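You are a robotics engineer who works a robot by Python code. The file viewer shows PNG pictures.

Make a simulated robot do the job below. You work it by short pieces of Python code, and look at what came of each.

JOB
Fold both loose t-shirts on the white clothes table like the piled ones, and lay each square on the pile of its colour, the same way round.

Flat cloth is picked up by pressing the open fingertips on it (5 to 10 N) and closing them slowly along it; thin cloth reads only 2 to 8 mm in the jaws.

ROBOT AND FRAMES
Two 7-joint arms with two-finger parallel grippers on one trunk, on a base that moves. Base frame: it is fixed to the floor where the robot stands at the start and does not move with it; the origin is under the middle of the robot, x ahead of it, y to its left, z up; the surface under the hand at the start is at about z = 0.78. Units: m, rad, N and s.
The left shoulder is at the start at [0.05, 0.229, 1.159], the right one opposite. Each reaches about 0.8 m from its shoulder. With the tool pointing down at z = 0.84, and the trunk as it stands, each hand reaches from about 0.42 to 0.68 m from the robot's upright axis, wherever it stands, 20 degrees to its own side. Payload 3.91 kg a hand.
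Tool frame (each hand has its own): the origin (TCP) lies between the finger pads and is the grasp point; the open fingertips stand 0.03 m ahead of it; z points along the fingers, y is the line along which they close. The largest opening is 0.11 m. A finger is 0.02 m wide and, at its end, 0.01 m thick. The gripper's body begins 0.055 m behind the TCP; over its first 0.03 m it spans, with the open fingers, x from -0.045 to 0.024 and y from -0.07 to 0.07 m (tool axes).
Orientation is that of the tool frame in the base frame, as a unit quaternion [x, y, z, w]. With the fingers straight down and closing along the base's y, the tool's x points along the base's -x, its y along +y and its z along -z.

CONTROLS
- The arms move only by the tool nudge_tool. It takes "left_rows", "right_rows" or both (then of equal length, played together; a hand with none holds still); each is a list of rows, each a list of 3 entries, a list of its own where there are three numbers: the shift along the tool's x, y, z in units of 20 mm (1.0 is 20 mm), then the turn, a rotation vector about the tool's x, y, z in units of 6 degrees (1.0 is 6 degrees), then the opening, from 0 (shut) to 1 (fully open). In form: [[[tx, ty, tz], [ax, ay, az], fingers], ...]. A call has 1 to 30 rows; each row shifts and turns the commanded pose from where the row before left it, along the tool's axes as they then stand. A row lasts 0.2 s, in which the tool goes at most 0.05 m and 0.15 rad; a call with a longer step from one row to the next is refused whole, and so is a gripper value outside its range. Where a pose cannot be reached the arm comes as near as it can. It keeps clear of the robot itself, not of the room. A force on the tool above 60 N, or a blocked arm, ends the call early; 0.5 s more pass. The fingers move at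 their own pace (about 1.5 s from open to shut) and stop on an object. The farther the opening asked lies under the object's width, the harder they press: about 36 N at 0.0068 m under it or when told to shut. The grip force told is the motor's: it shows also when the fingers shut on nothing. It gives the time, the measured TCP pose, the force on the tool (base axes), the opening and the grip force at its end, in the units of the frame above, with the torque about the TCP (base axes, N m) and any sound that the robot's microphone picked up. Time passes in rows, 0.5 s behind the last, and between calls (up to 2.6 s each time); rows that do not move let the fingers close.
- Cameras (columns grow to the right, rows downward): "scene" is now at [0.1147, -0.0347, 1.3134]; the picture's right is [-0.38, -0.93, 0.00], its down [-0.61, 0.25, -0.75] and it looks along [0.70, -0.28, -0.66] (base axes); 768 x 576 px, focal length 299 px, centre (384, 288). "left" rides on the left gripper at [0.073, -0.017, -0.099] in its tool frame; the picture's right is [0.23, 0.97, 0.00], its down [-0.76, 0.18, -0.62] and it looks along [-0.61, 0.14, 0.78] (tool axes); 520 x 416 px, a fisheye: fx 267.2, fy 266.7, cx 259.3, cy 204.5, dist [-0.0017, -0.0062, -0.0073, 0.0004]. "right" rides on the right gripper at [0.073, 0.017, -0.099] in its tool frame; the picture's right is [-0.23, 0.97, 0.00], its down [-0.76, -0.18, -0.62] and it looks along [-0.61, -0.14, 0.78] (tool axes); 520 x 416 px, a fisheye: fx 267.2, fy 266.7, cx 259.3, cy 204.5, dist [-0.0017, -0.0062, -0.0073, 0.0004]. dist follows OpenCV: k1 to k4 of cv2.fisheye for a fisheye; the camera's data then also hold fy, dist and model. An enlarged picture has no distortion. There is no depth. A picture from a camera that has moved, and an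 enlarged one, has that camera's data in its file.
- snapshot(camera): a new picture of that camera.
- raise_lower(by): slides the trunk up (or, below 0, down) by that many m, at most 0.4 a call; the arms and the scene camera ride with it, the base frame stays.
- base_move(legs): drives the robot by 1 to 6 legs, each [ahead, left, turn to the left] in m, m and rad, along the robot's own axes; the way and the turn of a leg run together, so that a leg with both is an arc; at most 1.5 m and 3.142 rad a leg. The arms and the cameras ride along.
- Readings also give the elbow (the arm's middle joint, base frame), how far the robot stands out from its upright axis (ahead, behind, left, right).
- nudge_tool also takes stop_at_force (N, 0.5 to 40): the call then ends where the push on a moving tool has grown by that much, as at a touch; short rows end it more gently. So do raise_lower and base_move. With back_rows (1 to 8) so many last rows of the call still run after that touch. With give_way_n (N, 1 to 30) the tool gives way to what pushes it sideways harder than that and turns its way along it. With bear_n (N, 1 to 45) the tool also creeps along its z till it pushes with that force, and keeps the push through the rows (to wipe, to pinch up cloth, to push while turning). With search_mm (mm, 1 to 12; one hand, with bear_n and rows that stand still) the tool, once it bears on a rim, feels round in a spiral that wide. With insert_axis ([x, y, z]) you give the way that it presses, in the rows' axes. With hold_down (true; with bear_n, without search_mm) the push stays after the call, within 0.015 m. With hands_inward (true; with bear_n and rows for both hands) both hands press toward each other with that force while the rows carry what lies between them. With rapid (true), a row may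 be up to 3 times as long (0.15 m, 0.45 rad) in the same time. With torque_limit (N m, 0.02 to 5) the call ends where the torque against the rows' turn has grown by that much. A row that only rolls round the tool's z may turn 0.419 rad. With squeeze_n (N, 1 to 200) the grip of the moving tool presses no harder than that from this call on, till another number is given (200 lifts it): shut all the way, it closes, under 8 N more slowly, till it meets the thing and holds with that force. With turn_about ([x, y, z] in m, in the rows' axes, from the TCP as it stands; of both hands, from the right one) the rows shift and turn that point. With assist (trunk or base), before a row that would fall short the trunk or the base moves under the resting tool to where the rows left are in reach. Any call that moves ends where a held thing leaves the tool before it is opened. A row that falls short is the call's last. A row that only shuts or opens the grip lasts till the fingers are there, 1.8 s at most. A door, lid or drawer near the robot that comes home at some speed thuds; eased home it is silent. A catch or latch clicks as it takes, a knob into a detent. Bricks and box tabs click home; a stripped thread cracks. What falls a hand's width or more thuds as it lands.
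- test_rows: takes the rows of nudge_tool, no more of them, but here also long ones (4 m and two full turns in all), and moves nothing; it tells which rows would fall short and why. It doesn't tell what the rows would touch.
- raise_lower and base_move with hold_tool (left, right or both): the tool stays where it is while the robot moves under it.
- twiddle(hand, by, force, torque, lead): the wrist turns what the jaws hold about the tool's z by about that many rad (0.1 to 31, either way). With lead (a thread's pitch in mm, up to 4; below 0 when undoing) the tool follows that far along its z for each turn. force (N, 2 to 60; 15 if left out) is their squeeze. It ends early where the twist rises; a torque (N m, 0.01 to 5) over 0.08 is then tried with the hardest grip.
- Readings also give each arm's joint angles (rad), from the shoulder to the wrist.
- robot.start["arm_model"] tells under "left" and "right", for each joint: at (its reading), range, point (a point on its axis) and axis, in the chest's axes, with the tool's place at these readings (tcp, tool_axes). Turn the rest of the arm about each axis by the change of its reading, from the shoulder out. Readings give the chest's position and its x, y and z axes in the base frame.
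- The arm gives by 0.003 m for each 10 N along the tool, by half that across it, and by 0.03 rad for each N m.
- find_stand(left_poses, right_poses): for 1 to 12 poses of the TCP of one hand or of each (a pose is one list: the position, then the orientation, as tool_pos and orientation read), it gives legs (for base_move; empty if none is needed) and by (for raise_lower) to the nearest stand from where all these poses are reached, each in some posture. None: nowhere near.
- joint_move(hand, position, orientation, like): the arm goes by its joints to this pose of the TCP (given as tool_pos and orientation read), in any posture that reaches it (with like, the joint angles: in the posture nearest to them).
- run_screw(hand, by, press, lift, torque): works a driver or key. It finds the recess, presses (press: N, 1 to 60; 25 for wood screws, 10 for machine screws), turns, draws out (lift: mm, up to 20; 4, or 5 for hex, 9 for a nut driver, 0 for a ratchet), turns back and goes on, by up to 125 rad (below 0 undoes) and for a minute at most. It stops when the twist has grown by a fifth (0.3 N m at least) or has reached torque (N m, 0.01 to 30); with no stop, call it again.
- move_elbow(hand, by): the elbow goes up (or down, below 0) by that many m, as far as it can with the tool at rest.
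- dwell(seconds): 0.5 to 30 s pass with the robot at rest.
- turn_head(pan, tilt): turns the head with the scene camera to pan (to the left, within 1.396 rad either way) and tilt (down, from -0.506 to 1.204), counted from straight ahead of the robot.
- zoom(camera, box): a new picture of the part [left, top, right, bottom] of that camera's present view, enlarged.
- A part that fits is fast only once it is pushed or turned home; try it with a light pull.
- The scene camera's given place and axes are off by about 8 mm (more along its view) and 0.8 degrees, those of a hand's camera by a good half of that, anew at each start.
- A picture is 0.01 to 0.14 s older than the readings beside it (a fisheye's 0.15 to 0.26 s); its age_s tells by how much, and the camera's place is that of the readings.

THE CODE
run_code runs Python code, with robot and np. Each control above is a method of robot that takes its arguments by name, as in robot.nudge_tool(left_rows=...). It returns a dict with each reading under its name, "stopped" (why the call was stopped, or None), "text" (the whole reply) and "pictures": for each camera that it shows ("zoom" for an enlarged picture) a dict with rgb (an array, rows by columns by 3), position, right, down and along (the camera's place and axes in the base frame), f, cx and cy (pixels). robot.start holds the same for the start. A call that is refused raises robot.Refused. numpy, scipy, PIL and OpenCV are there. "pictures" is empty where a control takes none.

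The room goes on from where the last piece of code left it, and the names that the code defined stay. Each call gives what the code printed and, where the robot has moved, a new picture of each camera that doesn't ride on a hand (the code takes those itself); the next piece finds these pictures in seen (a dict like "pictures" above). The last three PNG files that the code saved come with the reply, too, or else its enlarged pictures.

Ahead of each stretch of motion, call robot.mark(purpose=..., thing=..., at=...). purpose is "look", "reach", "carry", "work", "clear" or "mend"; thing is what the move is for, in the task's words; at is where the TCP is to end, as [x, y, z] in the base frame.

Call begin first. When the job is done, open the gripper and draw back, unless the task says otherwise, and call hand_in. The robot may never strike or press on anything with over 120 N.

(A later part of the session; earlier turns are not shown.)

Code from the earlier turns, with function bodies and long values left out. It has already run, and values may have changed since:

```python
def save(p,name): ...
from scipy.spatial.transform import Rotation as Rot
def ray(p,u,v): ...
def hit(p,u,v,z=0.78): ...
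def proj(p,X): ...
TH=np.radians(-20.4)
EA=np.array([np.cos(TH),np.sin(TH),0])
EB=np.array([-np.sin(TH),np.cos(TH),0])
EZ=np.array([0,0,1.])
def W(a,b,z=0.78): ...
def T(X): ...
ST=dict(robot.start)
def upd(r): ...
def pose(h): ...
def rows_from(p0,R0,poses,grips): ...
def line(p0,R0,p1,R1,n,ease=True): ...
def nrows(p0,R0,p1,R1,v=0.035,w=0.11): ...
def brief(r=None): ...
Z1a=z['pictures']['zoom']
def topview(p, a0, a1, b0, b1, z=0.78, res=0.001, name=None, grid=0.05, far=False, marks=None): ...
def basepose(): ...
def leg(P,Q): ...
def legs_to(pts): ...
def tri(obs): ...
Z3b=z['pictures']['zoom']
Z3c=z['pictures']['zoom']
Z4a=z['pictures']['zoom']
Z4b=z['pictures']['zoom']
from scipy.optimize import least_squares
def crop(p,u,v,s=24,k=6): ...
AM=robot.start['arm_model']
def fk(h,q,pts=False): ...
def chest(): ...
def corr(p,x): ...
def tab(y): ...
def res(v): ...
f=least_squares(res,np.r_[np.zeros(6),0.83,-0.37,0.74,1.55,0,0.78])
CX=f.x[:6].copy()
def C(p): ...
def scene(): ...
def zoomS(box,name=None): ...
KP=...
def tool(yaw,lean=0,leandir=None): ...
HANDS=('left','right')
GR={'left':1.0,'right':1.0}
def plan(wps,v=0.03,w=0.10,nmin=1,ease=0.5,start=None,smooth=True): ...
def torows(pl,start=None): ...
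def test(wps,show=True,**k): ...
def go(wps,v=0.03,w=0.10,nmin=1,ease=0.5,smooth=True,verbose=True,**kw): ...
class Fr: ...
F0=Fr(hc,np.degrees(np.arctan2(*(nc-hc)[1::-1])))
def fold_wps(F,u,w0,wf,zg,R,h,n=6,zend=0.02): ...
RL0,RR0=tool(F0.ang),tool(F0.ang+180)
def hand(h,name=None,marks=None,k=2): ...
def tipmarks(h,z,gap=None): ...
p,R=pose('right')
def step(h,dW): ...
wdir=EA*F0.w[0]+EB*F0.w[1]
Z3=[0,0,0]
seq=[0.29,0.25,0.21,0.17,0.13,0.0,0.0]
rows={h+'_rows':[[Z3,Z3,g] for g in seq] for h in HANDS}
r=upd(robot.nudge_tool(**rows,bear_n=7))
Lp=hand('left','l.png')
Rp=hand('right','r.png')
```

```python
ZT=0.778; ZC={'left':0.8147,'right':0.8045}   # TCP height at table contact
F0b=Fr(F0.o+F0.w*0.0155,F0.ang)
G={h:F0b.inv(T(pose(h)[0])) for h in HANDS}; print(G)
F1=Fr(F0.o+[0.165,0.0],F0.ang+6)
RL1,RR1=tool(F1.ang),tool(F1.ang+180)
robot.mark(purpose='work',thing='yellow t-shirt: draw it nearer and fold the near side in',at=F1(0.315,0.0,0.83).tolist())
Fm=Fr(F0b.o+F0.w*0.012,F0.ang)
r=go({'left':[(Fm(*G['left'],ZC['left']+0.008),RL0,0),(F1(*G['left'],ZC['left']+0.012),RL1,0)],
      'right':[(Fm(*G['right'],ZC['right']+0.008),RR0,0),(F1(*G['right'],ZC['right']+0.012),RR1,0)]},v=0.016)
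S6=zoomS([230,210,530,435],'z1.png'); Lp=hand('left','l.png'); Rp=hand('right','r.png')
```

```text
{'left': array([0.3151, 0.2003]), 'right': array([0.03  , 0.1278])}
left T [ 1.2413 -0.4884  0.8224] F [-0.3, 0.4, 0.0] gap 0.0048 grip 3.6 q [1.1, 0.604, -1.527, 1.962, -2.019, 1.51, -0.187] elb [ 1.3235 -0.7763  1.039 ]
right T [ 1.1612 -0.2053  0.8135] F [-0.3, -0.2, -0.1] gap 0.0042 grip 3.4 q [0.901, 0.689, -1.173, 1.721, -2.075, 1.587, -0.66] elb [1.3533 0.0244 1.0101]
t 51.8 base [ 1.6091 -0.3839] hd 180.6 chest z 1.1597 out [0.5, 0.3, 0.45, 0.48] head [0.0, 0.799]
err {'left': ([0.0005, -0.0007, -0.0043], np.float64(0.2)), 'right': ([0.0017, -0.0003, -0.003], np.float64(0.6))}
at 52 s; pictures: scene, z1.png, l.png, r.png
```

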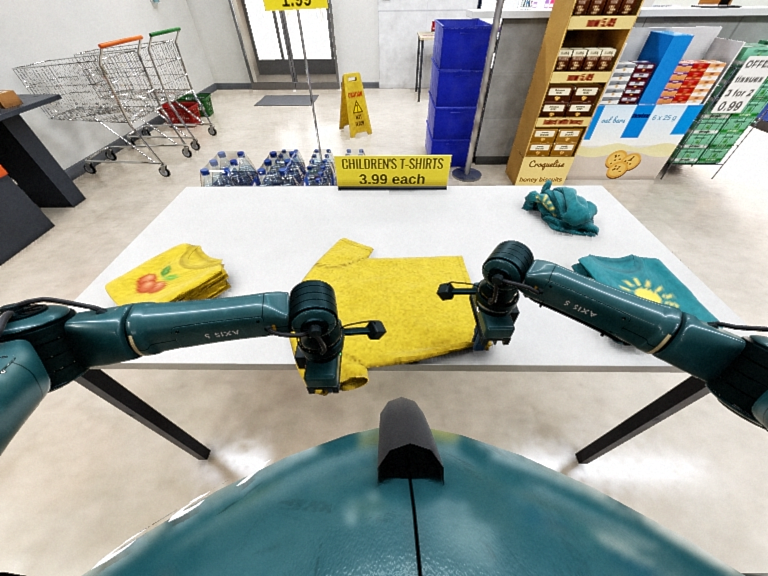

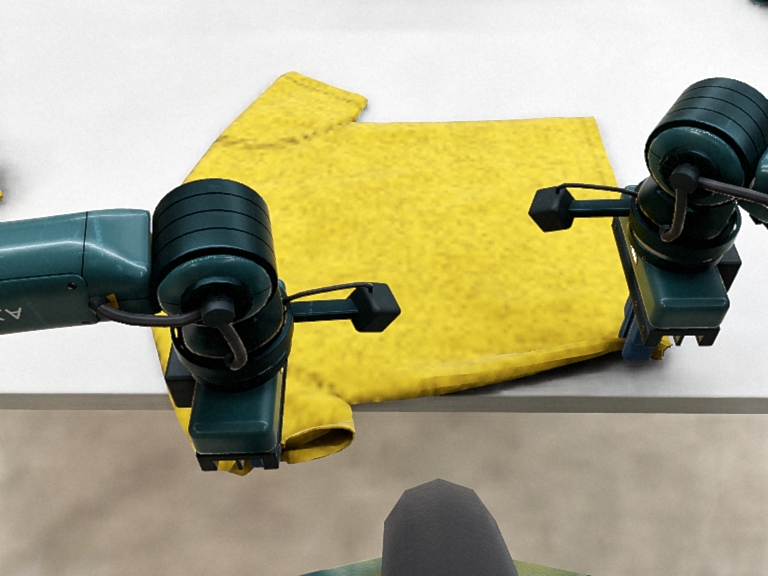

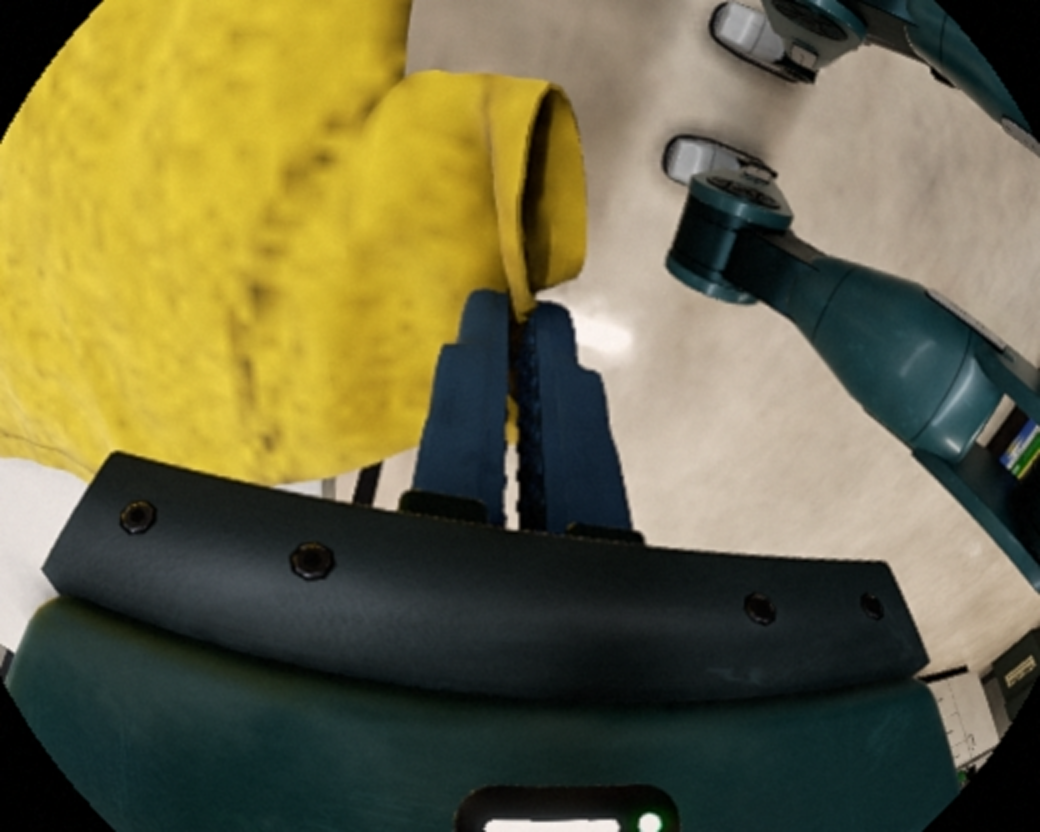

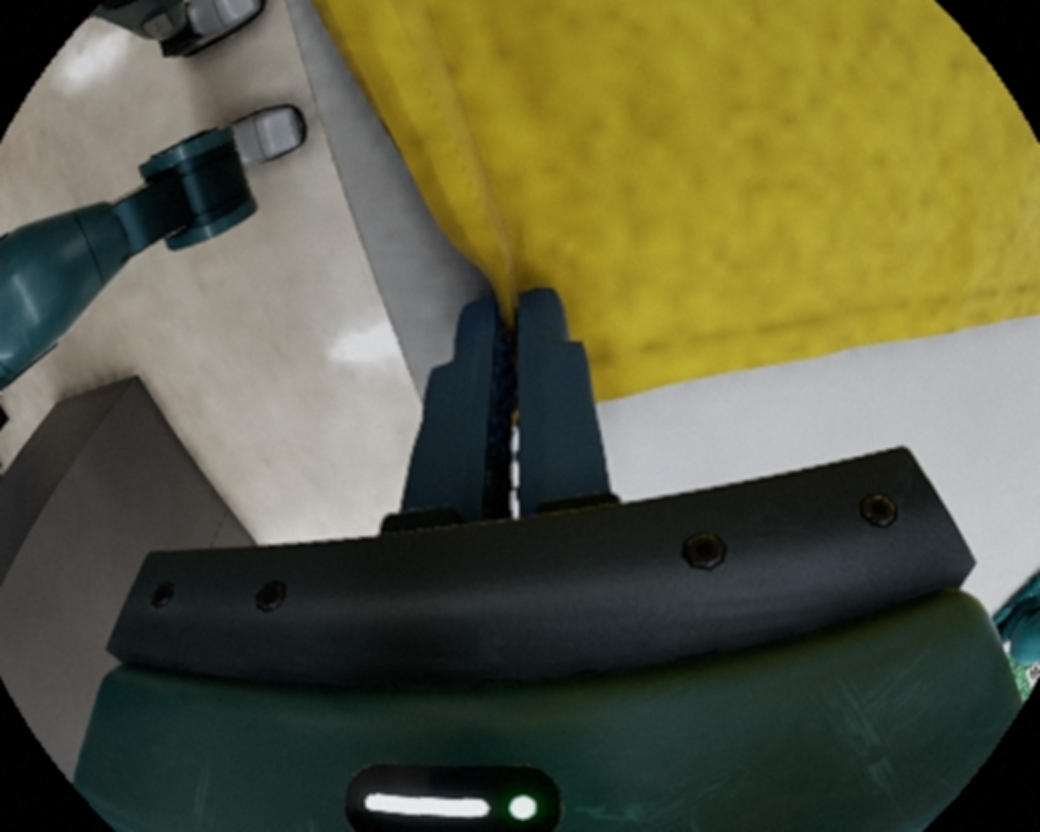

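```python
def res2(v): return np.r_[res(v),(v[11]-0.778)/0.002]
f=least_squares(res2,f.x); print(f.x,np.round(f.fun,1)); CXold=CX.copy(); CX=f.x[:6].copy()
K={n:T(hit(C(Z4a),*uv,ZT+0.004)) for n,uv in KP.items()}
hc=(K['hemN']+K['hemF'])/2; nc=(K['neckN']+K['neckF'])/2
Fa=Fr(hc,np.degrees(np.arctan2(*(nc-hc)[1::-1]))); print(Fa.o,Fa.ang)
SH={n:Fa.inv(K[n]) for n in K}; print(SH)
print('grasp in first frame',Fa.inv([1.0582,-0.5094]),Fa.inv([1.0078,-0.2192]))
S6=zoomS([230,210,530,435])
def fitframe(d):
    A=np.array([SH[n] for n in d]); B=np.array([d[n][:2] for n in d]); a,b=A.mean(0),B.mean(0)
    H=(A-a).T@(B-b); ang=np.arctan2(H[0,1]-H[1,0],H[0,0]+H[1,1]); c,s=np.cos(ang),np.sin(ang)
    F=Fr(b-np.array([[c,-s],[s,c]])@a,np.degrees(ang)); print('frame',F.o,round(F.ang,1),{n:np.round(F.inv(d[n])-SH[n],3).tolist() for n in d}); return F
F2=fitframe({n:T(hit(S6,*uv,ZT+0.004)) for n,uv in dict(hemF=(594,117),slF_top=(290,71),slF_bot=(367,100),apF=(357,122)).items()})
print({h:F2.inv(T(pose(h)[0])) for h in HANDS})
topview(S6,0.7,1.3,-0.72,-0.10,z=ZT+0.004,res=0.0008,name='t1.png',far=True,marks=[T(F2(*SH[n],0)) for n in SH])
# yellow pile top by triangulation
for n,o in dict(neckL=[(C(Z4b),550,59),(C(Z3c),722,197)],).items(): pass
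```

```text
[-0.0017 -0.0041  0.0087 -0.0039 -0.0002 -0.0159  0.8201 -0.3733  0.7478  1.5595 -0.0057  0.7772] [-0.1 -0.2  0.2  0.5 -0.5  0.1 -0.6  0.3  0.7  0.2  0.6 -0.1 -0.  -0.2  0.1  0.  -0.6 -0.2  0.6 -0.2 -0.2 -0.4  0.9 -0.5 -0.  -2.  -0.4]
[ 0.8628 -0.1782] -94.30971091433354
{'hemN': array([0.0007, 0.1679]), 'hemF': array([-0.0007, -0.1679]), 'neckN': array([0.4505, 0.0522]), 'neckF': array([ 0.4493, -0.0522]), 'shN': array([0.4098, 0.1361]), 'shF': array([ 0.4021, -0.1481]), 'slN_top': array([0.3388, 0.2588]), 'slN_bot': array([0.2468, 0.1998]), 'slF_top': array([ 0.3403, -0.2643]), 'slF_bot': array([ 0.2477, -0.2059]), 'apN': array([0.2596, 0.1683]), 'apF': array([ 0.2587, -0.1697])}
grasp in first frame [0.3156 0.2197] [0.03   0.1476]
frame [ 1.0274 -0.1756] -88.3 {'hemF': [0.002, -0.001], 'slF_top': [-0.003, 0.001], 'slF_bot': [0.0, -0.001], 'apF': [-0.0, 0.001]}
{'left': array([0.3191, 0.2044]), 'right': array([0.0337, 0.1328])}
at 52 s; pictures: t1.png
```

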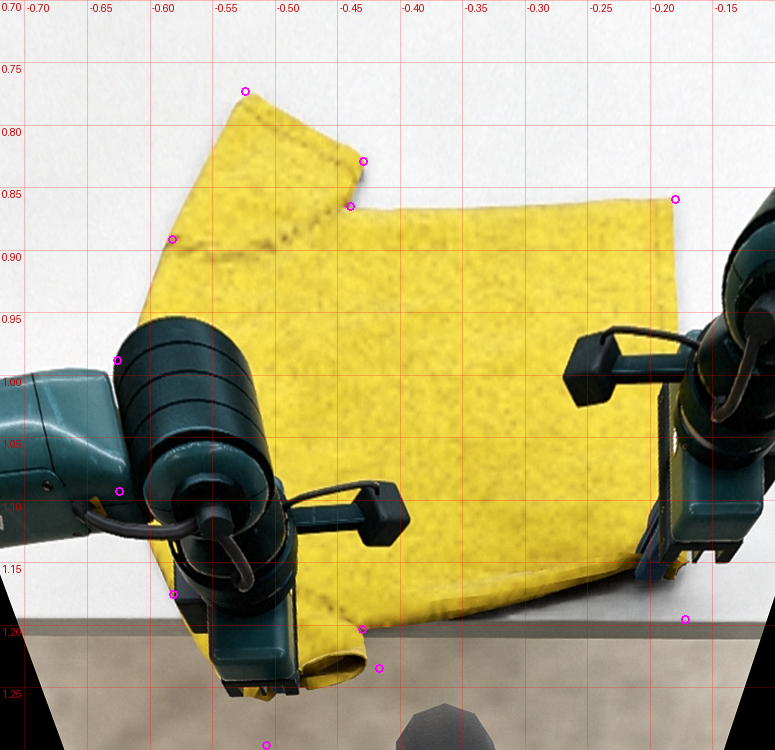

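```python
topview(C(Z4b),0.80,1.16,-1.08,-0.72,z=0.835,res=0.0005,name='t1.png',far=True,grid=0.02)
topview(C(Z3c),0.80,1.16,-1.08,-0.72,z=0.835,res=0.0005,name='t2.png',far=True,grid=0.02)
X,e=tri([(C(Z1a),226,420),(C(Z3b),413,369)]); print('teal neck',T(X),e)
X2,e=tri([(C(Z1a),431,414),(C(Z3b),596,329)]); print('teal neck',T(X2),e)
X3,e=tri([(C(Z1a),147,383),(C(Z3b),308,346)]); print('teal sh',T(X3),e)
X4,e=tri([(C(Z1a),517,376),(C(Z3b),635,286)]); print('teal sh',T(X4),e)
X5,e=tri([(C(Z1a),212,206),(C(Z3b),126,157)]); print('teal fold',T(X5),e)
X6,e=tri([(C(Z1a),516,199),(C(Z3b),408,109)]); print('teal fold',T(X6),e)
```

```text
teal neck [0.9124 0.2273 0.828 ] [array([ 0.1, -0.5]), array([-0. ,  0.4])]
teal neck [0.9123 0.1213 0.8286] [array([ 0.1, -0.8]), array([-0. ,  0.8])]
teal sh [0.939  0.2718 0.8348] [array([0.1, 0.2]), array([-0. , -0.3])]
teal sh [0.94   0.0778 0.8314] [array([-0.1,  2.7]), array([ 0.2, -3. ])]
teal fold [1.1401 0.2702 0.8386] [array([ 0.1, -0.4]), array([-0. ,  0.3])]
teal fold [1.1413 0.0854 0.8376] [array([0.1, 0.2]), array([ 0. , -0.4])]
at 52 s; pictures: t1.png, t2.png
```

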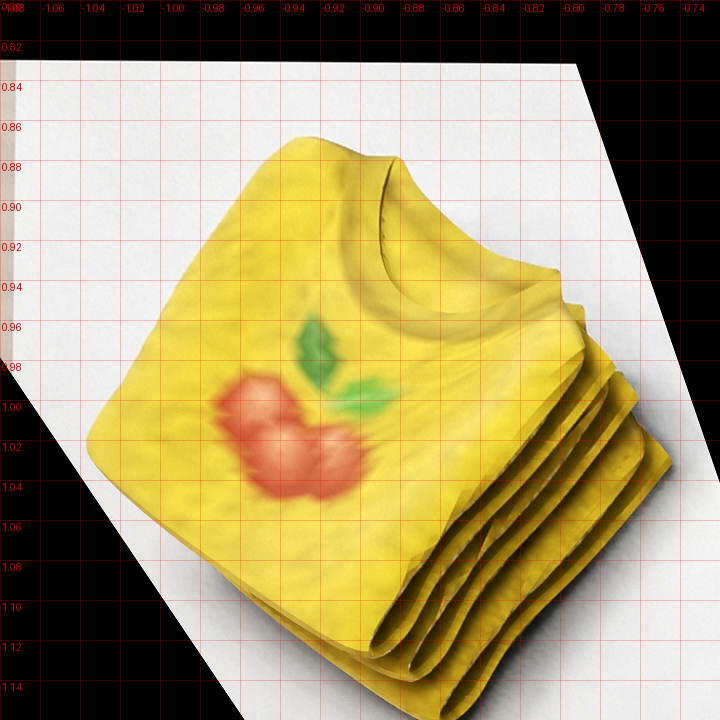

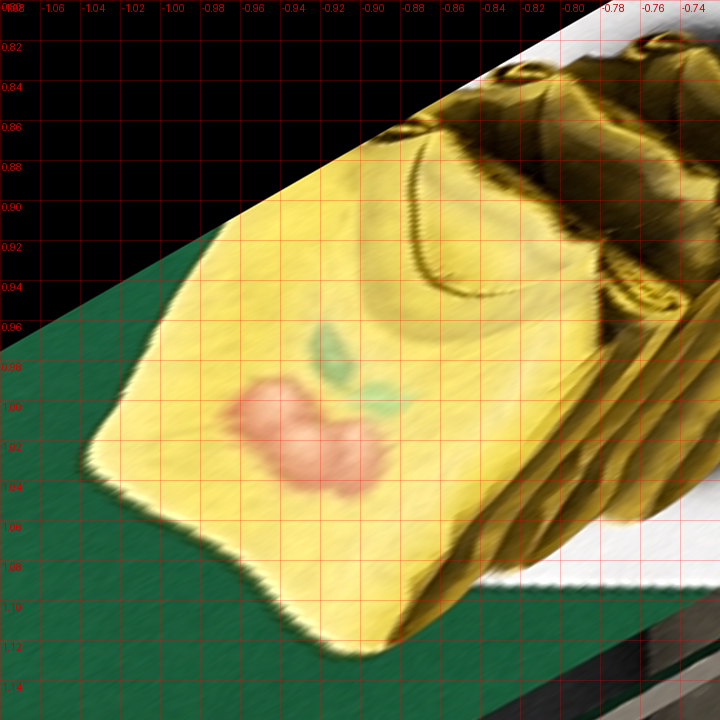

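```python
def ik(h,p,R,q0,c=None,Cm=None,wreg=0.02):
    if c is None: c,Cm=chest()
    pl=Cm.T@(p-c); Rl=Cm.T@R.as_matrix(); rg=np.array(AM[h]['range']); q0=np.clip(q0,rg[:,0]+0.031,rg[:,1]-0.031)
    def rs(q):
        a,B=fk(h,q); return np.r_[(a-pl)*10,Rot.from_matrix(B.T@Rl).as_rotvec()*2,(q-q0)*wreg*0.2]
    s=least_squares(rs,q0,bounds=(rg[:,0]+0.03,rg[:,1]-0.03),xtol=1e-5,ftol=1e-6)
    return s.x,np.linalg.norm(s.fun[:3])/10,np.degrees(np.linalg.norm(s.fun[3:6])/2)
def chest_at(a,b,hd,z=None):
    return W(a,b,z or ST['chest position'][2]),Rot.from_euler('z',TH+np.radians(hd)).as_matrix()
def ikpath(h,poses,base=None,q0=None,show=True):
    c,Cm=chest_at(*base) if base else chest(); q=np.array(q0 if q0 is not None else ST[h+'_joint angles']); worst=0
    for x in poses:
        q,e,a=ik(h,x[0],x[1],q,c,Cm); worst=max(worst,e+a/500)
        if show: print(h,T(x[0]),'err %.4f %.1f'%(e,a),np.round(q,2))
    return q,worst
def tipTCP(tip,R): return tip-R.apply([0,0,0.03])
def arc(F,h,u,w0,w1,yaw,ts,hgt,tilt,z0=0.008,z1=0.018):
    out=[]; sg=np.sign(w0-w1)
    for t in ts:
        th=np.pi*t; w=(w0+w1)/2+(w0-w1)/2*np.cos(th); z=ZC[h]-0.03+z0+(z1-z0)*t+hgt*np.sin(th)
        R=tool(yaw,tilt*min(1,t*1.25),F.ang+90*sg); out.append((tipTCP(F(u,w,z),R),R,0))
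    return out
aL=lambda ts:arc(F2,'left',0.319,0.2044,-0.014,F2.ang,ts,0.082,35)
aR=lambda ts:arc(F2,'right',0.0337,0.1328,0.053,F2.ang+180,ts,0.026,35)
ts1=np.linspace(0,0.55,6)[1:]; ts2=np.linspace(0.55,1,5)[1:]
qL,_=ikpath('left',aL(ts1)); qR,_=ikpath('right',aR(ts1))
B=(1.46,-0.384,180.6)
ikpath('left',aL(ts1)[-1:]+aL(ts2),B,qL); ikpath('right',aR(ts1)[-1:]+aR(ts2),B,qR)
test({'left':aL(ts1),'right':aR(ts1)})
```

```text
left [ 1.2323 -0.4886  0.8515] err 0.0000 0.0 [ 1.15  0.59 -1.47  1.91 -1.86  1.58 -0.24]
left [ 1.2112 -0.4892  0.8767] err 0.0000 0.0 [ 1.2   0.55 -1.42  1.79 -1.73  1.65 -0.33]
left [ 1.1802 -0.4902  0.8956] err 0.0000 0.0 [ 1.25  0.49 -1.38  1.61 -1.63  1.72 -0.44]
left [ 1.1427 -0.4913  0.906 ] err 0.0000 0.0 [ 1.29  0.4  -1.37  1.35 -1.57  1.8  -0.59]
left [ 1.1028 -0.4925  0.9066] err 0.0000 0.0 [ 1.33  0.26 -1.37  1.   -1.55  1.86 -0.78]
right [ 1.1563 -0.2055  0.8223] err 0.0000 0.0 [ 0.93  0.66 -1.16  1.65 -2.    1.65 -0.71]
right [ 1.147  -0.2057  0.8309] err 0.0000 0.0 [ 0.98  0.61 -1.15  1.54 -1.93  1.72 -0.76]
right [ 1.1341 -0.2061  0.8372] err 0.0000 0.0 [ 1.02  0.54 -1.15  1.4  -1.88  1.78 -0.82]
right [ 1.1189 -0.2066  0.8408] err 0.0000 0.0 [ 1.07  0.47 -1.15  1.23 -1.84  1.84 -0.9 ]
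right [ 1.1028 -0.2071  0.8411] err 0.0000 0.0 [ 1.11  0.38 -1.17  1.01 -1.82  1.89 -1.  ]
left [ 1.1028 -0.4925  0.9066] err 0.0000 0.0 [ 1.2   0.56 -1.37  1.79 -1.47  1.78 -0.31]
left [ 1.0643 -0.4937  0.8971] err 0.0000 0.0 [ 1.21  0.48 -1.37  1.54 -1.44  1.83 -0.46]
left [ 1.0324 -0.4946  0.8786] err 0.0000 0.0 [ 1.21  0.38 -1.39  1.27 -1.43  1.88 -0.62]
left [ 1.0125 -0.4952  0.8545] err 0.0000 0.0 [ 1.2   0.3  -1.41  1.09 -1.46  1.87 -0.73]
left [ 1.0058 -0.4954  0.8273] err 0.0000 0.0 [ 1.18  0.26 -1.43  0.98 -1.49  1.84 -0.81]
right [ 1.1028 -0.2071  0.8411] err 0.0000 0.0 [ 0.88  0.7  -1.14  1.79 -1.73  1.86 -0.57]
right [ 1.0872 -0.2075  0.8381] err 0.0000 0.0 [ 0.91  0.64 -1.15  1.65 -1.68  1.91 -0.63]
right [ 1.0742 -0.2079  0.832 ] err 0.0000 0.0 [ 0.93  0.58 -1.16  1.5  -1.65  1.96 -0.7 ]
right [ 1.0666 -0.2082  0.8249] err 0.0000 0.0 [ 0.94  0.55 -1.17  1.43 -1.66  1.96 -0.73]
right [ 1.0642 -0.2082  0.8171] err 0.0000 0.0 [ 0.93  0.54 -1.18  1.4  -1.67  1.95 -0.75]
3 rows: every row is in reach
at 52 s; pictures: scene
```

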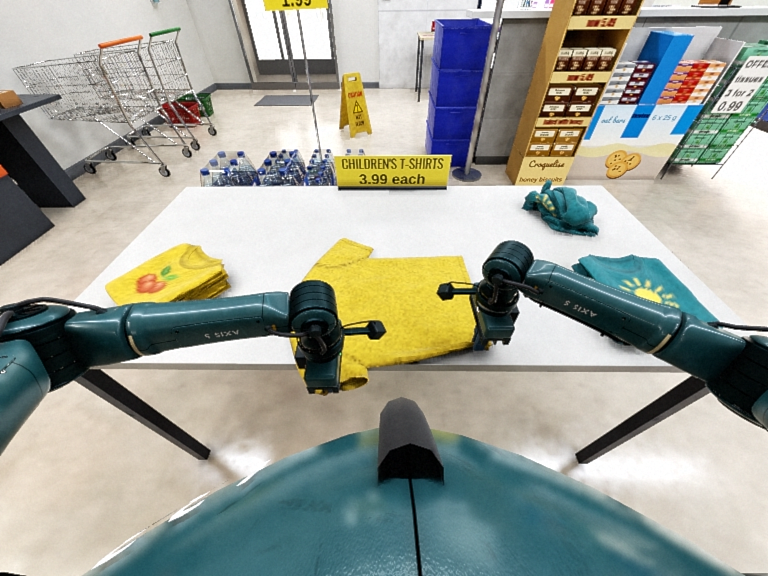

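```python
r=go({'left':aL(ts1),'right':aR(ts1)},v=0.02,w=0.06)
S7=zoomS([230,210,530,435],'z1.png')
r=upd(robot.base_move(legs=[[0.165,0.0,0.0]],hold_tool='both')); print(r['text'].split('\n')[0]); brief(r)
Lp=hand('left','l.png'); Rp=hand('right','r.png')
```

```text
left T [ 1.1028 -0.4919  0.9063] F [-0.6, 0.3, -0.2] gap 0.0048 grip 3.8 q [1.367, 0.257, -1.454, 0.995, -1.478, 1.827, -0.787] elb [ 1.2622 -0.6765  1.1   ]
right T [ 1.1025 -0.2073  0.8405] F [0.0, -0.1, 0.1] gap 0.0038 grip 3.9 q [1.171, 0.391, -1.292, 1.011, -1.721, 1.829, -0.995] elb [ 1.2828 -0.0584  1.0502]
t 54.2 base [ 1.6092 -0.3838] hd 180.6 chest z 1.1596 out [0.64, 0.3, 0.36, 0.4] head [0.0, 0.799]
err {'left': ([0.0, 0.0006, -0.0003], np.float64(0.3)), 'right': ([-0.0003, -0.0002, -0.0006], np.float64(0.4))}
time_s: 58.8
left T [ 1.1012 -0.4934  0.9051] F [-0.9, 0.6, 0.2] gap 0.0048 grip 3.7 q [1.248, 0.579, -1.44, 1.85, -1.435, 1.719, -0.264] elb [ 1.14   -0.7731  1.076 ]
right T [ 1.1    -0.2091  0.84  ] F [-0.1, 0.0, 0.1] gap 0.0038 grip 3.5 q [0.96, 0.757, -1.276, 1.854, -1.665, 1.777, -0.527] elb [1.1881 0.0385 1.0269]
t 58.8 base [ 1.4437 -0.3863] hd 180.5 chest z 1.1595 out [0.48, 0.3, 0.44, 0.49] head [0.0, 0.799]
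at 59 s; pictures: scene, z1.png, l.png, r.png
```

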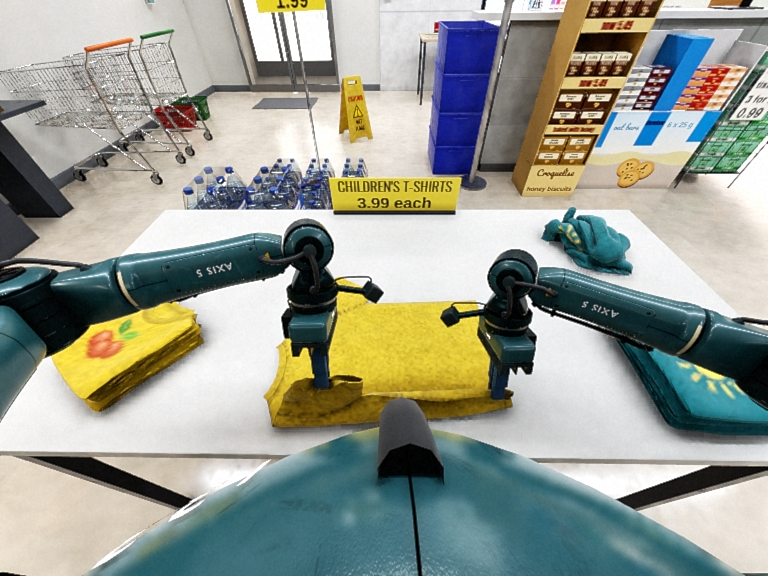

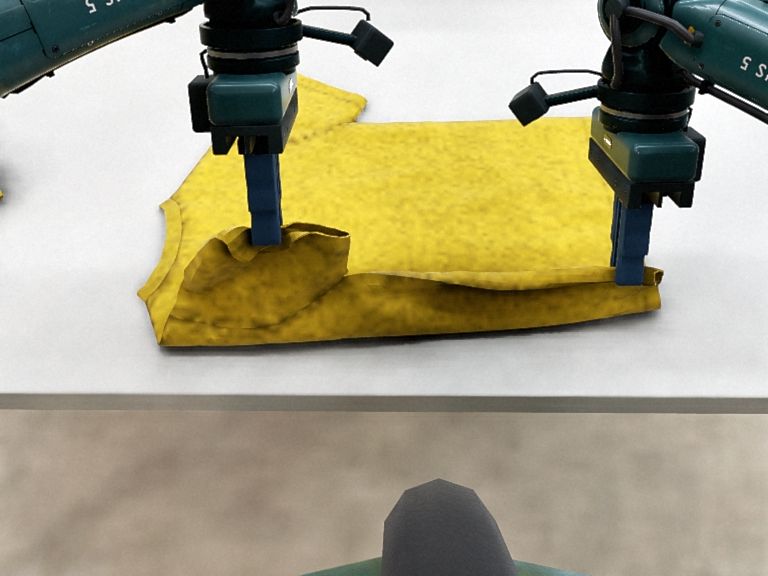

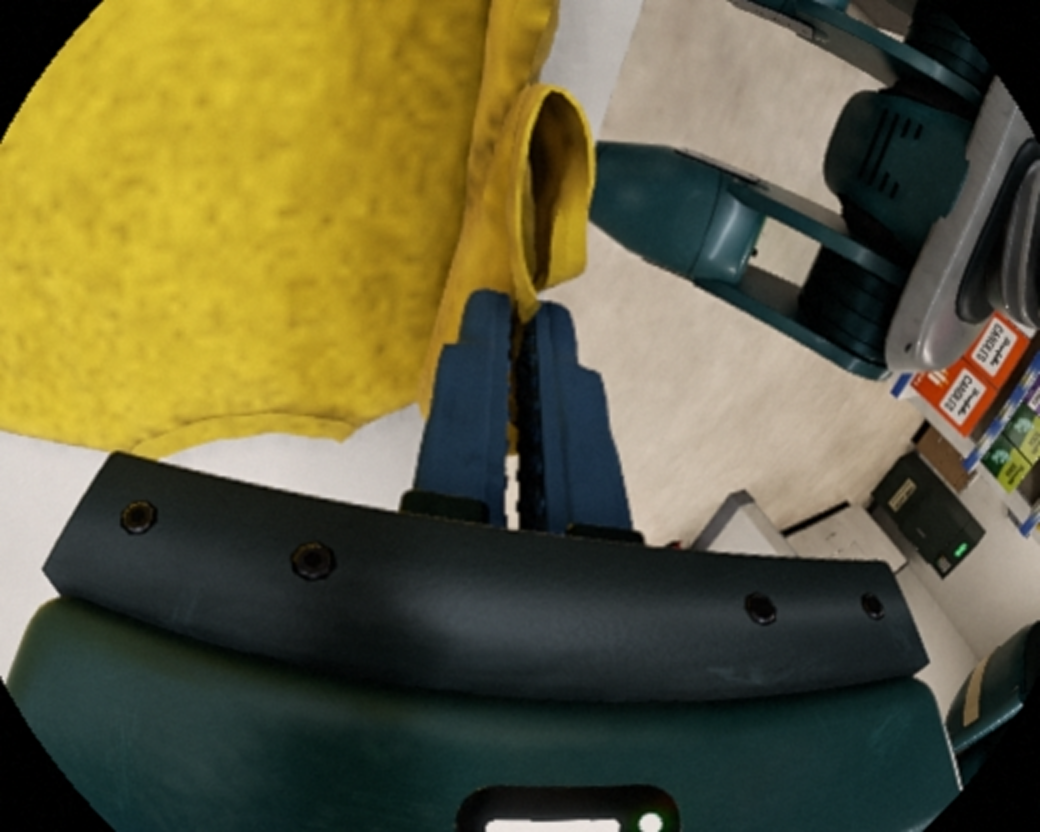

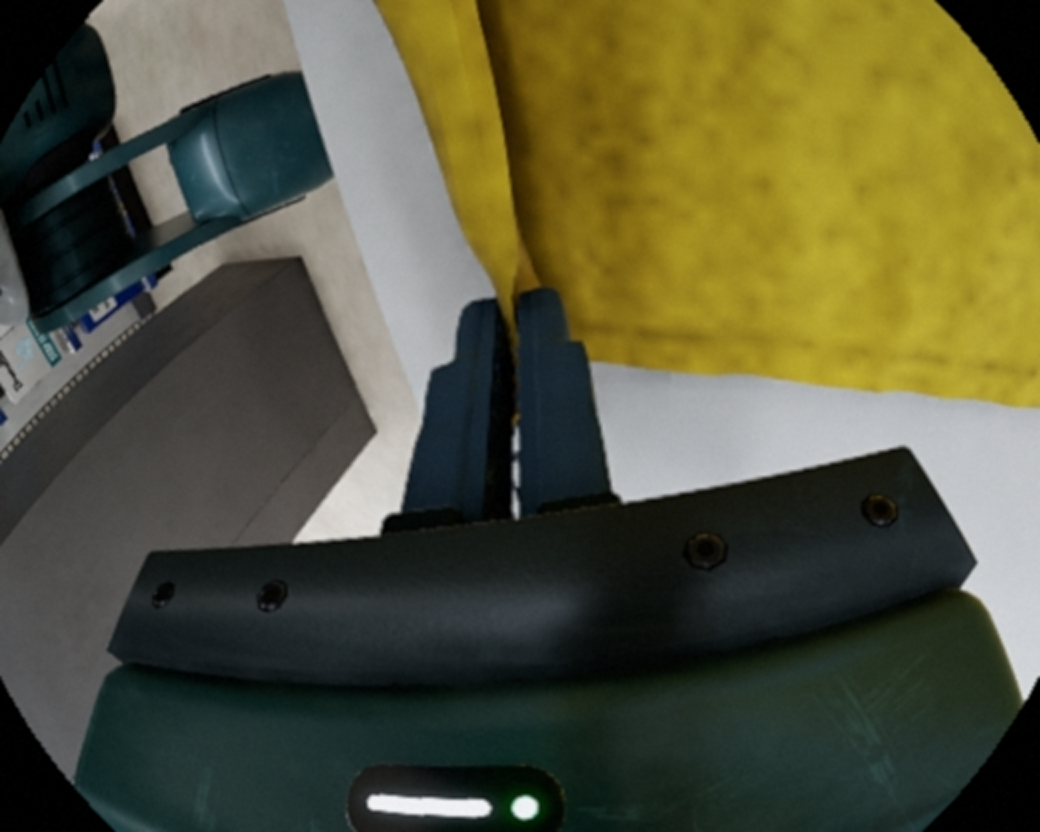

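```python
r=go({'left':aL(ts2),'right':aR(ts2)},v=0.018,w=0.06)
S8=zoomS([240,250,560,490],'z1.png')
mk=[T(F2(u,w,0)) for u in np.arange(0,0.46,0.05) for w in(0.09,-0.09)]
topview(S8,0.75,1.2,-0.70,-0.12,z=ZT+0.006,res=0.0007,name='t1.png',far=True,marks=mk)
Rp=hand('right','r.png')
```

```text
left T [ 1.0058 -0.4959  0.8277] F [-1.0, 0.5, 0.4] gap 0.0032 grip 35.5 q [1.222, 0.312, -1.557, 1.105, -1.382, 1.754, -0.74] elb [ 1.1124 -0.696   1.0569]
right T [ 1.0647 -0.2079  0.8175] F [0.0, 0.0, 0.2] gap 0.0038 grip 3.5 q [1.068, 0.627, -1.428, 1.494, -1.504, 1.792, -0.705] elb [1.156  0.0042 1.036 ]
t 61.4 base [ 1.4438 -0.3864] hd 180.5 chest z 1.1599 out [0.6, 0.3, 0.37, 0.46] head [0.0, 0.799]
err {'left': ([0.0001, -0.0005, 0.0004], np.float64(0.4)), 'right': ([0.0006, 0.0003, 0.0004], np.float64(0.1))}
at 61 s; pictures: scene, z1.png, t1.png, r.png
```

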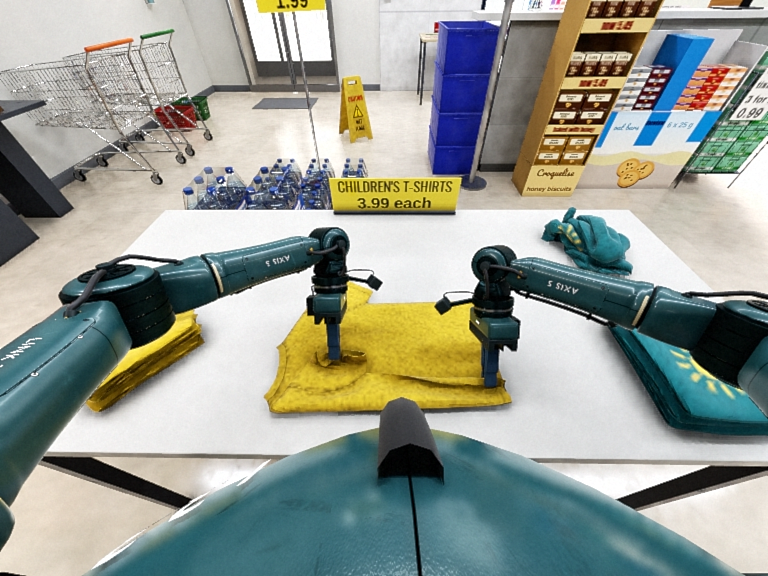

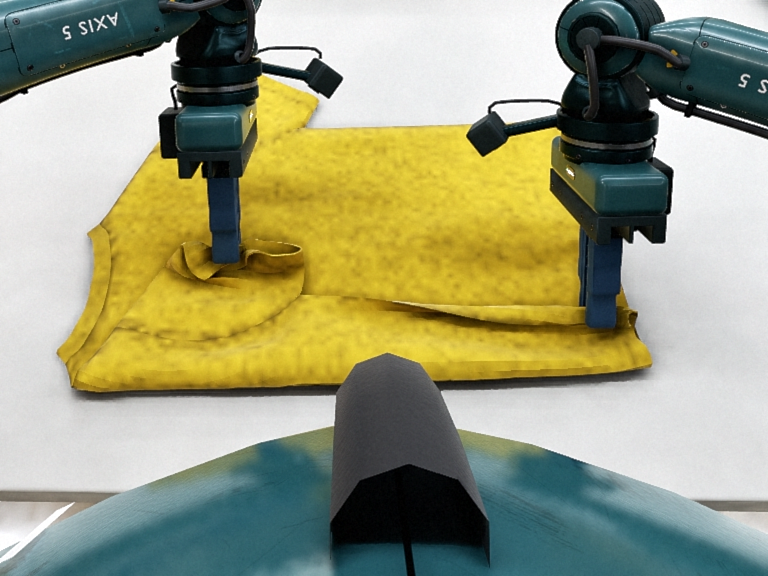

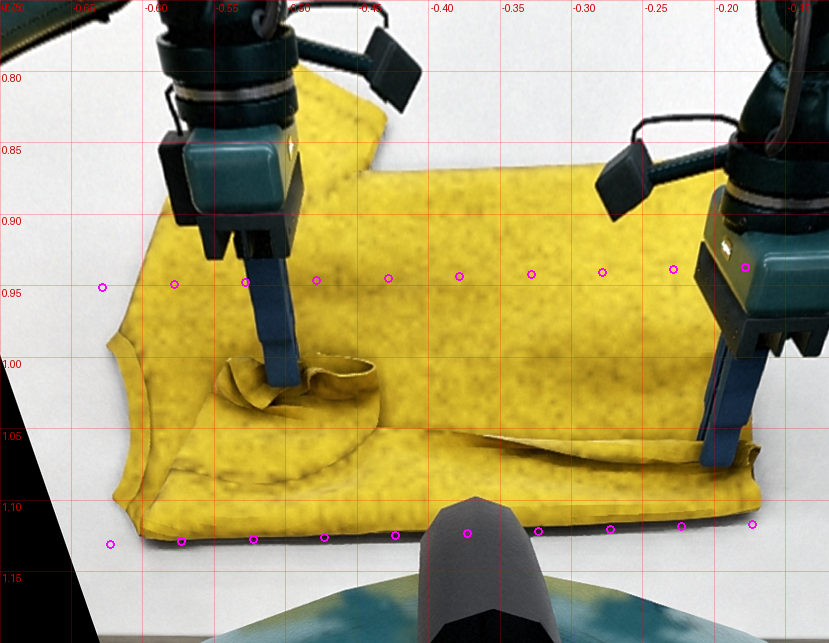

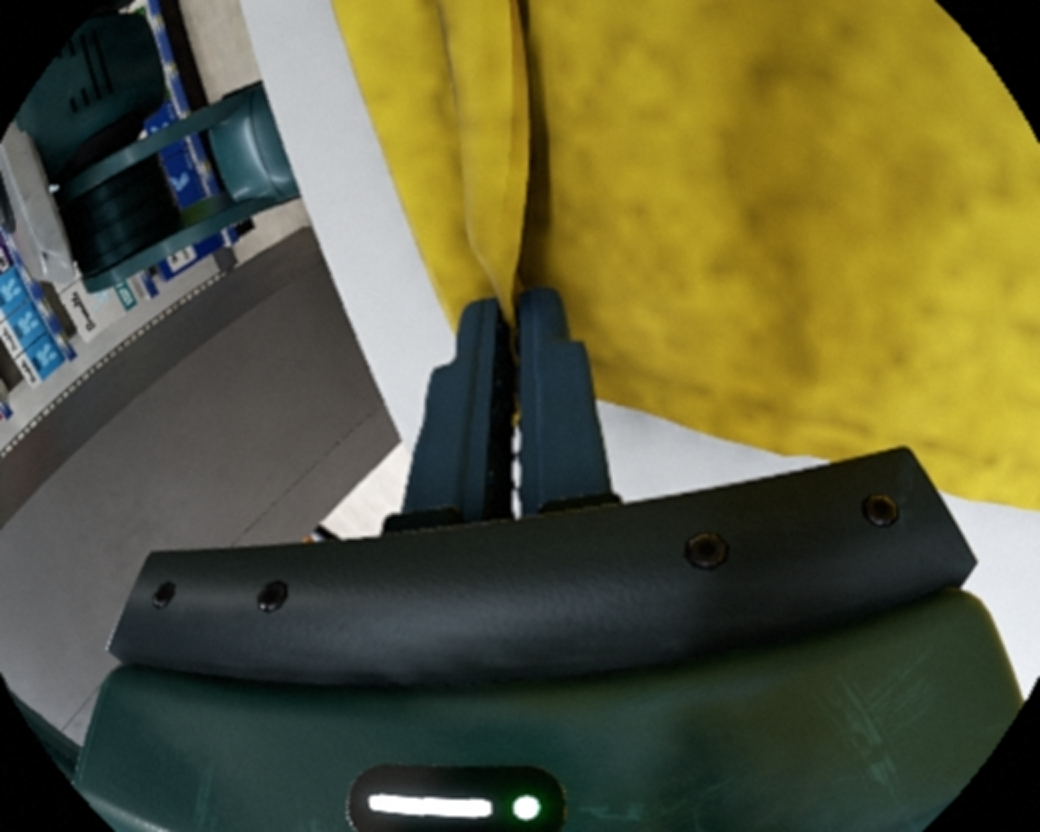

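```python
def wv(F): return EA*F.w[0]+EB*F.w[1]
def uv_(F): return EA*F.u[0]+EB*F.u[1]
robot.mark(purpose='clear',thing='yellow t-shirt: near side',at=F2(0.319,-0.08,0.89).tolist())
wp={}
for h in HANDS:
    p,R=pose(h); zt=R.apply([0,0,1]); p1=p+wv(F2)*0.007
    wp[h]=[(p1,R,0),(p1+EZ*0.003,R,0.14),(p1+EZ*0.006-zt*0.002,R,0.28),(p1+EZ*0.008-zt*0.008,R,0.38),(p1+EZ*0.008-zt*0.022,R,0.38),(p1+EZ*0.008-zt*0.04,R,0.36),(p1+EZ*0.01-zt*0.06,R,0.33)]
def direct(wp,**kw):
    rows={h+'_rows':rows_from(*pose(h),[(x[0],x[1]) for x in wp[h]],[x[2] for x in wp[h]]) for h in wp}
    r=upd(robot.nudge_tool(**rows,**kw))
    for h in wp: GR[h]=wp[h][-1][2]
    brief(r); return r
r=direct(wp)
S9=zoomS([240,250,560,490],'z1.png')
topview(S9,0.75,1.2,-0.70,-0.12,z=ZT+0.006,res=0.0007,name='t1.png',far=True,marks=mk)
```

```text
left T [ 0.9788 -0.4963  0.8875] F [-0.9, 0.7, -0.2] gap 0.0362 grip 0.1 q [1.34, 0.281, -1.55, 1.031, -1.304, 1.854, -0.757] elb [ 1.1004 -0.6864  1.0909]
right T [ 1.0373 -0.209   0.8769] F [0.1, 0.0, 0.0] gap 0.0365 grip 0.0 q [1.312, 0.618, -1.587, 1.463, -1.309, 1.792, -0.714] elb [1.1314 0.0015 1.092 ]
t 63.4 base [ 1.4438 -0.3864] hd 180.5 chest z 1.16 out [0.63, 0.3, 0.36, 0.45] head [0.0, 0.799]
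at 63 s; pictures: scene, z1.png, t1.png
```

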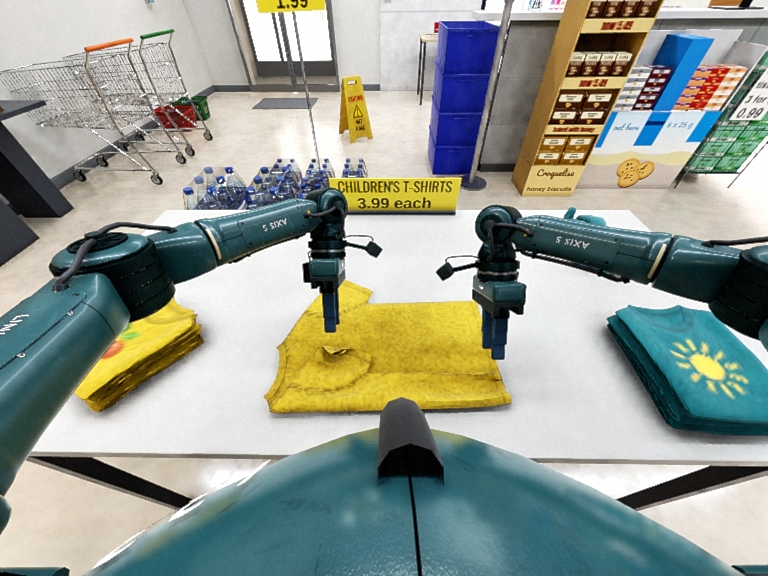

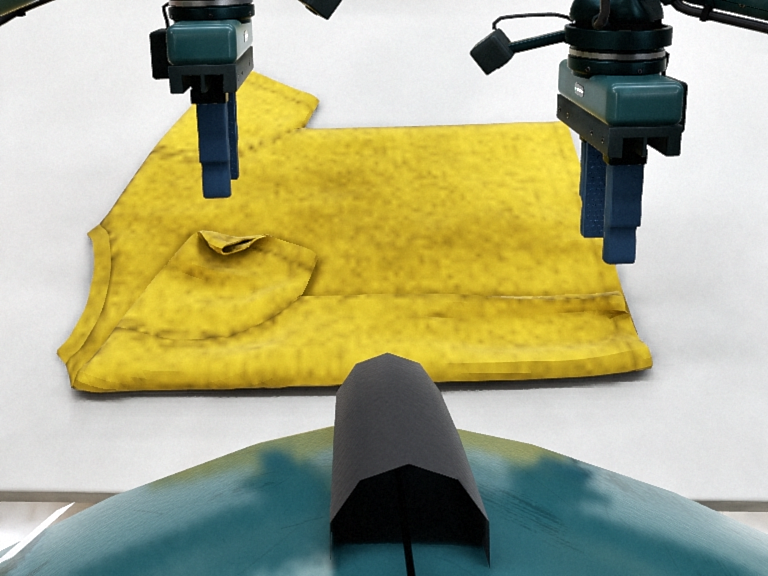

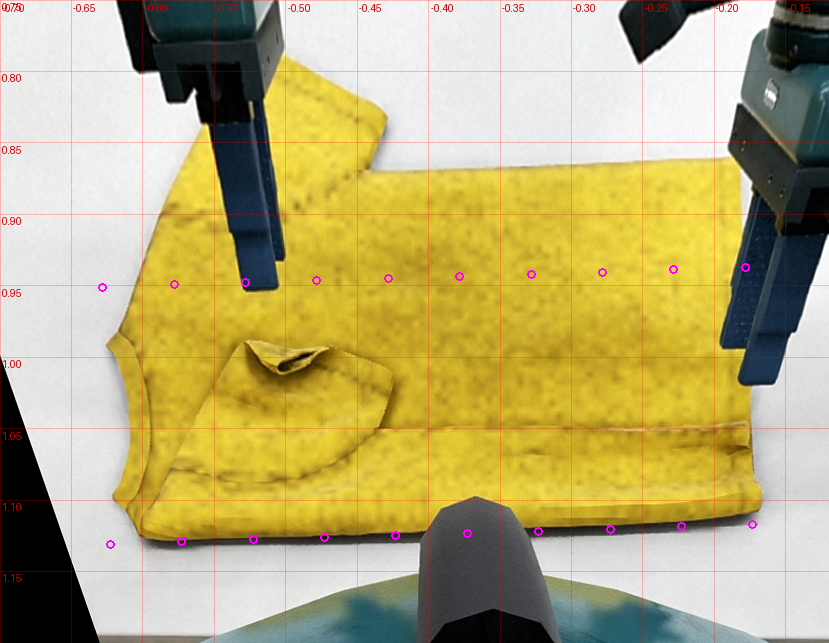

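```python
F3=fitframe({n:T(hit(S9,*uv,ZT+0.004)) for n,uv in dict(hemF=(565,122),slF_bot=(319,97),apF=(303,127),neckF=(87,234),neckN=(56,353)).items()})
print('near edge',[F3.inv(T(hit(S9,*uv,ZT+0.006))) for uv in[(80,390),(300,386),(640,369)]])
RL3,RR3=tool(F3.ang),tool(F3.ang+180)
gL=(0.323,-0.237); gR=(0.03,-0.153)
aL=lambda ts:arc(F3,'left',gL[0],-0.221,0.021,F3.ang,ts,0.09,35)
aR=lambda ts:arc(F3,'right',gR[0],-0.137,-0.063,F3.ang+180,ts,0.028,35)
ts=np.linspace(0,1,9)[1:]
wl=[(F3(*gL,ZC['left']+0.02),RL3,0.3),(F3(*gL,ZC['left']-0.004),RL3,0.3)]+aL(ts)
wr=[(F3(*gR,ZC['right']+0.02),RR3,0.3),(F3(*gR,ZC['right']-0.004),RR3,0.3)]+aR(ts)
ikpath('left',wl);ikpath('right',wr)
test({'left':wl,'right':wr},v=0.03,w=0.12)
```

```text
frame [ 1.0247 -0.1757] -87.6 {'hemF': [0.001, 0.002], 'slF_bot': [-0.003, -0.004], 'apF': [0.002, 0.0], 'neckF': [-0.0, -0.0], 'neckN': [-0.001, 0.002]}
near edge [array([0.424 , 0.0847]), array([0.2609, 0.0876]), array([0.0057, 0.084 ])]
left [ 0.8013 -0.5082  0.8347] err 0.0037 1.0 [ 1.34 -0.12 -1.55  0.13 -1.66  1.34 -1.28]
left [ 0.8013 -0.5082  0.8107] err 0.0069 1.8 [ 1.3  -0.12 -1.56  0.13 -1.65  1.28 -1.28]
left [ 0.8294 -0.5071  0.8583] err 0.0000 0.0 [ 1.38  0.22 -1.59  0.87 -1.74  1.33 -0.87]
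left [ 0.8584 -0.5059  0.8883] err 0.0000 0.0 [ 1.42  0.38 -1.6   1.24 -1.83  1.33 -0.64]
left [ 0.9004 -0.5041  0.9084] err 0.0000 0.0 [ 1.45  0.5  -1.61  1.57 -1.94  1.34 -0.43]
left [ 0.9494 -0.5021  0.9155] err 0.0000 0.0 [ 1.44  0.59 -1.63  1.85 -2.09  1.38 -0.22]
left [ 0.9982 -0.5001  0.9087] err 0.0000 0.0 [ 1.4   0.64 -1.67  2.09 -2.27  1.44 -0.02]
left [ 1.0399 -0.4983  0.8891] err 0.0000 0.0 [ 1.33  0.65 -1.75  2.24 -2.5   1.51  0.15]
left [ 1.0671 -0.4972  0.8605] err 0.0000 0.0 [ 1.24  0.63 -1.83  2.29 -2.67  1.55  0.24]
left [ 1.0763 -0.4968  0.8273] err 0.0000 0.0 [ 1.18  0.62 -1.89  2.24 -2.77  1.52  0.28]
right [ 0.8731 -0.212   0.8245] err 0.0000 0.0 [ 1.33  0.46 -1.64  1.11 -1.69  1.32 -0.92]
right [ 0.8731 -0.212   0.8005] err 0.0000 0.0 [ 1.29  0.44 -1.65  1.07 -1.7   1.28 -0.94]
right [ 0.8947 -0.2111  0.8243] err 0.0000 0.0 [ 1.33  0.57 -1.66  1.35 -1.8   1.25 -0.77]
right [ 0.9056 -0.2107  0.8343] err 0.0000 0.0 [ 1.33  0.64 -1.67  1.51 -1.91  1.21 -0.65]
right [ 0.9204 -0.21    0.8409] err 0.0000 0.0 [ 1.33  0.71 -1.67  1.67 -2.04  1.17 -0.53]
right [ 0.9372 -0.2093  0.8433] err 0.0000 0.0 [ 1.31  0.77 -1.69  1.81 -2.19  1.16 -0.41]
right [ 0.954  -0.2086  0.8413] err 0.0000 0.0 [ 1.27  0.82 -1.7   1.92 -2.37  1.15 -0.29]
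right [ 0.9684 -0.208   0.835 ] err 0.0000 0.0 [ 1.21  0.86 -1.71  2.01 -2.56  1.14 -0.18]
right [ 0.9774 -0.2077  0.8265] err 0.0000 0.0 [ 1.17  0.87 -1.73  2.04 -2.66  1.14 -0.12]
right [ 0.9802 -0.2076  0.8171] err 0.0000 0.0 [ 1.15  0.87 -1.74  2.03 -2.68  1.13 -0.11]
20 rows: left hand would fall short: row 4, 5 (row 4: the arm is stretched; short by 0.016 m and 0.035 rad; another posture of the arm reaches the last pose; with assist the robot looks for a place from which the rows are in reach)
at 63 s; pictures: scene
```

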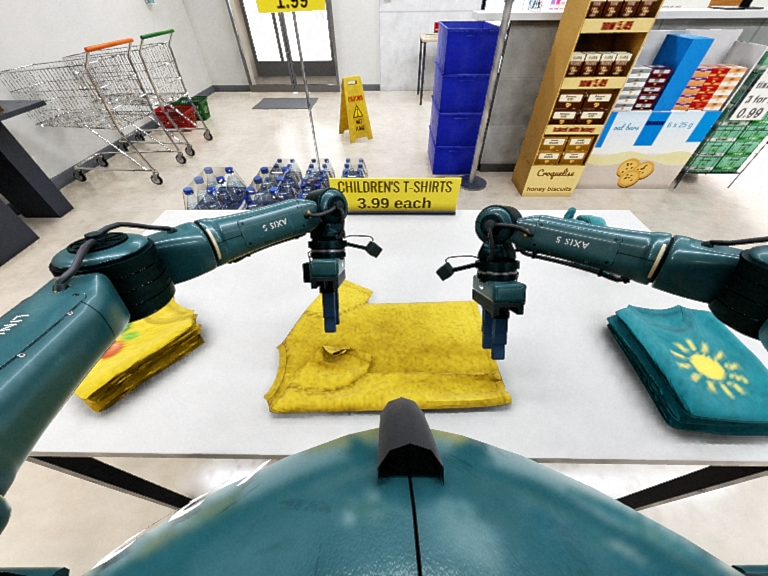

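```python
robot.mark(purpose='reach',thing='yellow t-shirt: far sleeve and hem corner',at=F3(*gL,ZC['left']).tolist())
r=upd(robot.base_move(legs=[[0.03,0.035,0.0]])); brief(r)
aL=lambda ts:arc(F3,'left',gL[0],-0.221,0.021,F3.ang,ts,0.09,30,z1=0.022)
aR=lambda ts:arc(F3,'right',gR[0],-0.137,-0.063,F3.ang+180,ts,0.028,35)
wl=[(F3(*gL,ZC['left']+0.02),RL3,0.3),(F3(*gL,ZC['left']-0.004),RL3,0.3)]+aL(ts)
wr=[(F3(*gR,ZC['right']+0.02),RR3,0.3),(F3(*gR,ZC['right']-0.004),RR3,0.3)]+aR(ts)
t=test({'left':wl,'right':wr},v=0.03,w=0.12)
if 'every row' in t:
    r=go({'left':wl[:1],'right':wr[:1]},v=0.025,w=0.08)
    Lp=hand('left','l.png',tipmarks('left',ZC['left']-0.03)); Rp=hand('right','r.png',tipmarks('right',ZC['right']-0.03))
```

```text
left T [ 0.9485 -0.5308  0.8869] F [-0.8, 0.3, -0.2] gap 0.0362 grip 0.1 q [1.34, 0.283, -1.55, 1.033, -1.306, 1.854, -0.757] elb [ 1.0706 -0.7213  1.091 ]
right T [ 1.0074 -0.2433  0.8766] F [-0.2, -0.1, 0.0] gap 0.0365 grip 0.1 q [1.311, 0.618, -1.587, 1.463, -1.311, 1.792, -0.712] elb [ 1.1016 -0.0331  1.092 ]
t 64.7 base [ 1.4123 -0.4203] hd 180.6 chest z 1.1601 out [0.63, 0.3, 0.36, 0.45] head [0.0, 0.799]
19 rows: every row is in reach
left T [ 0.8012 -0.5073  0.8352] F [0.2, 0.4, 0.3] gap 0.033 grip 0.1 q [1.349, 0.021, -1.623, 0.562, -1.642, 1.356, -0.986] elb [ 1.0619 -0.6412  1.0911]
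right T [ 0.8734 -0.2122  0.8244] F [0.0, -0.1, 0.0] gap 0.0333 grip 0.2 q [1.293, 0.616, -1.592, 1.311, -1.745, 1.34, -0.885] elb [ 1.1026 -0.0327  1.0869]
t 66.7 base [ 1.4121 -0.4204] hd 180.6 chest z 1.1601 out [0.67, 0.3, 0.3, 0.45] head [0.0, 0.799]
err {'left': ([-0.0002, 0.001, 0.0005], np.float64(0.1)), 'right': ([0.0003, -0.0002, -0.0001], np.float64(0.2))}
at 67 s; pictures: scene, l.png, r.png
```

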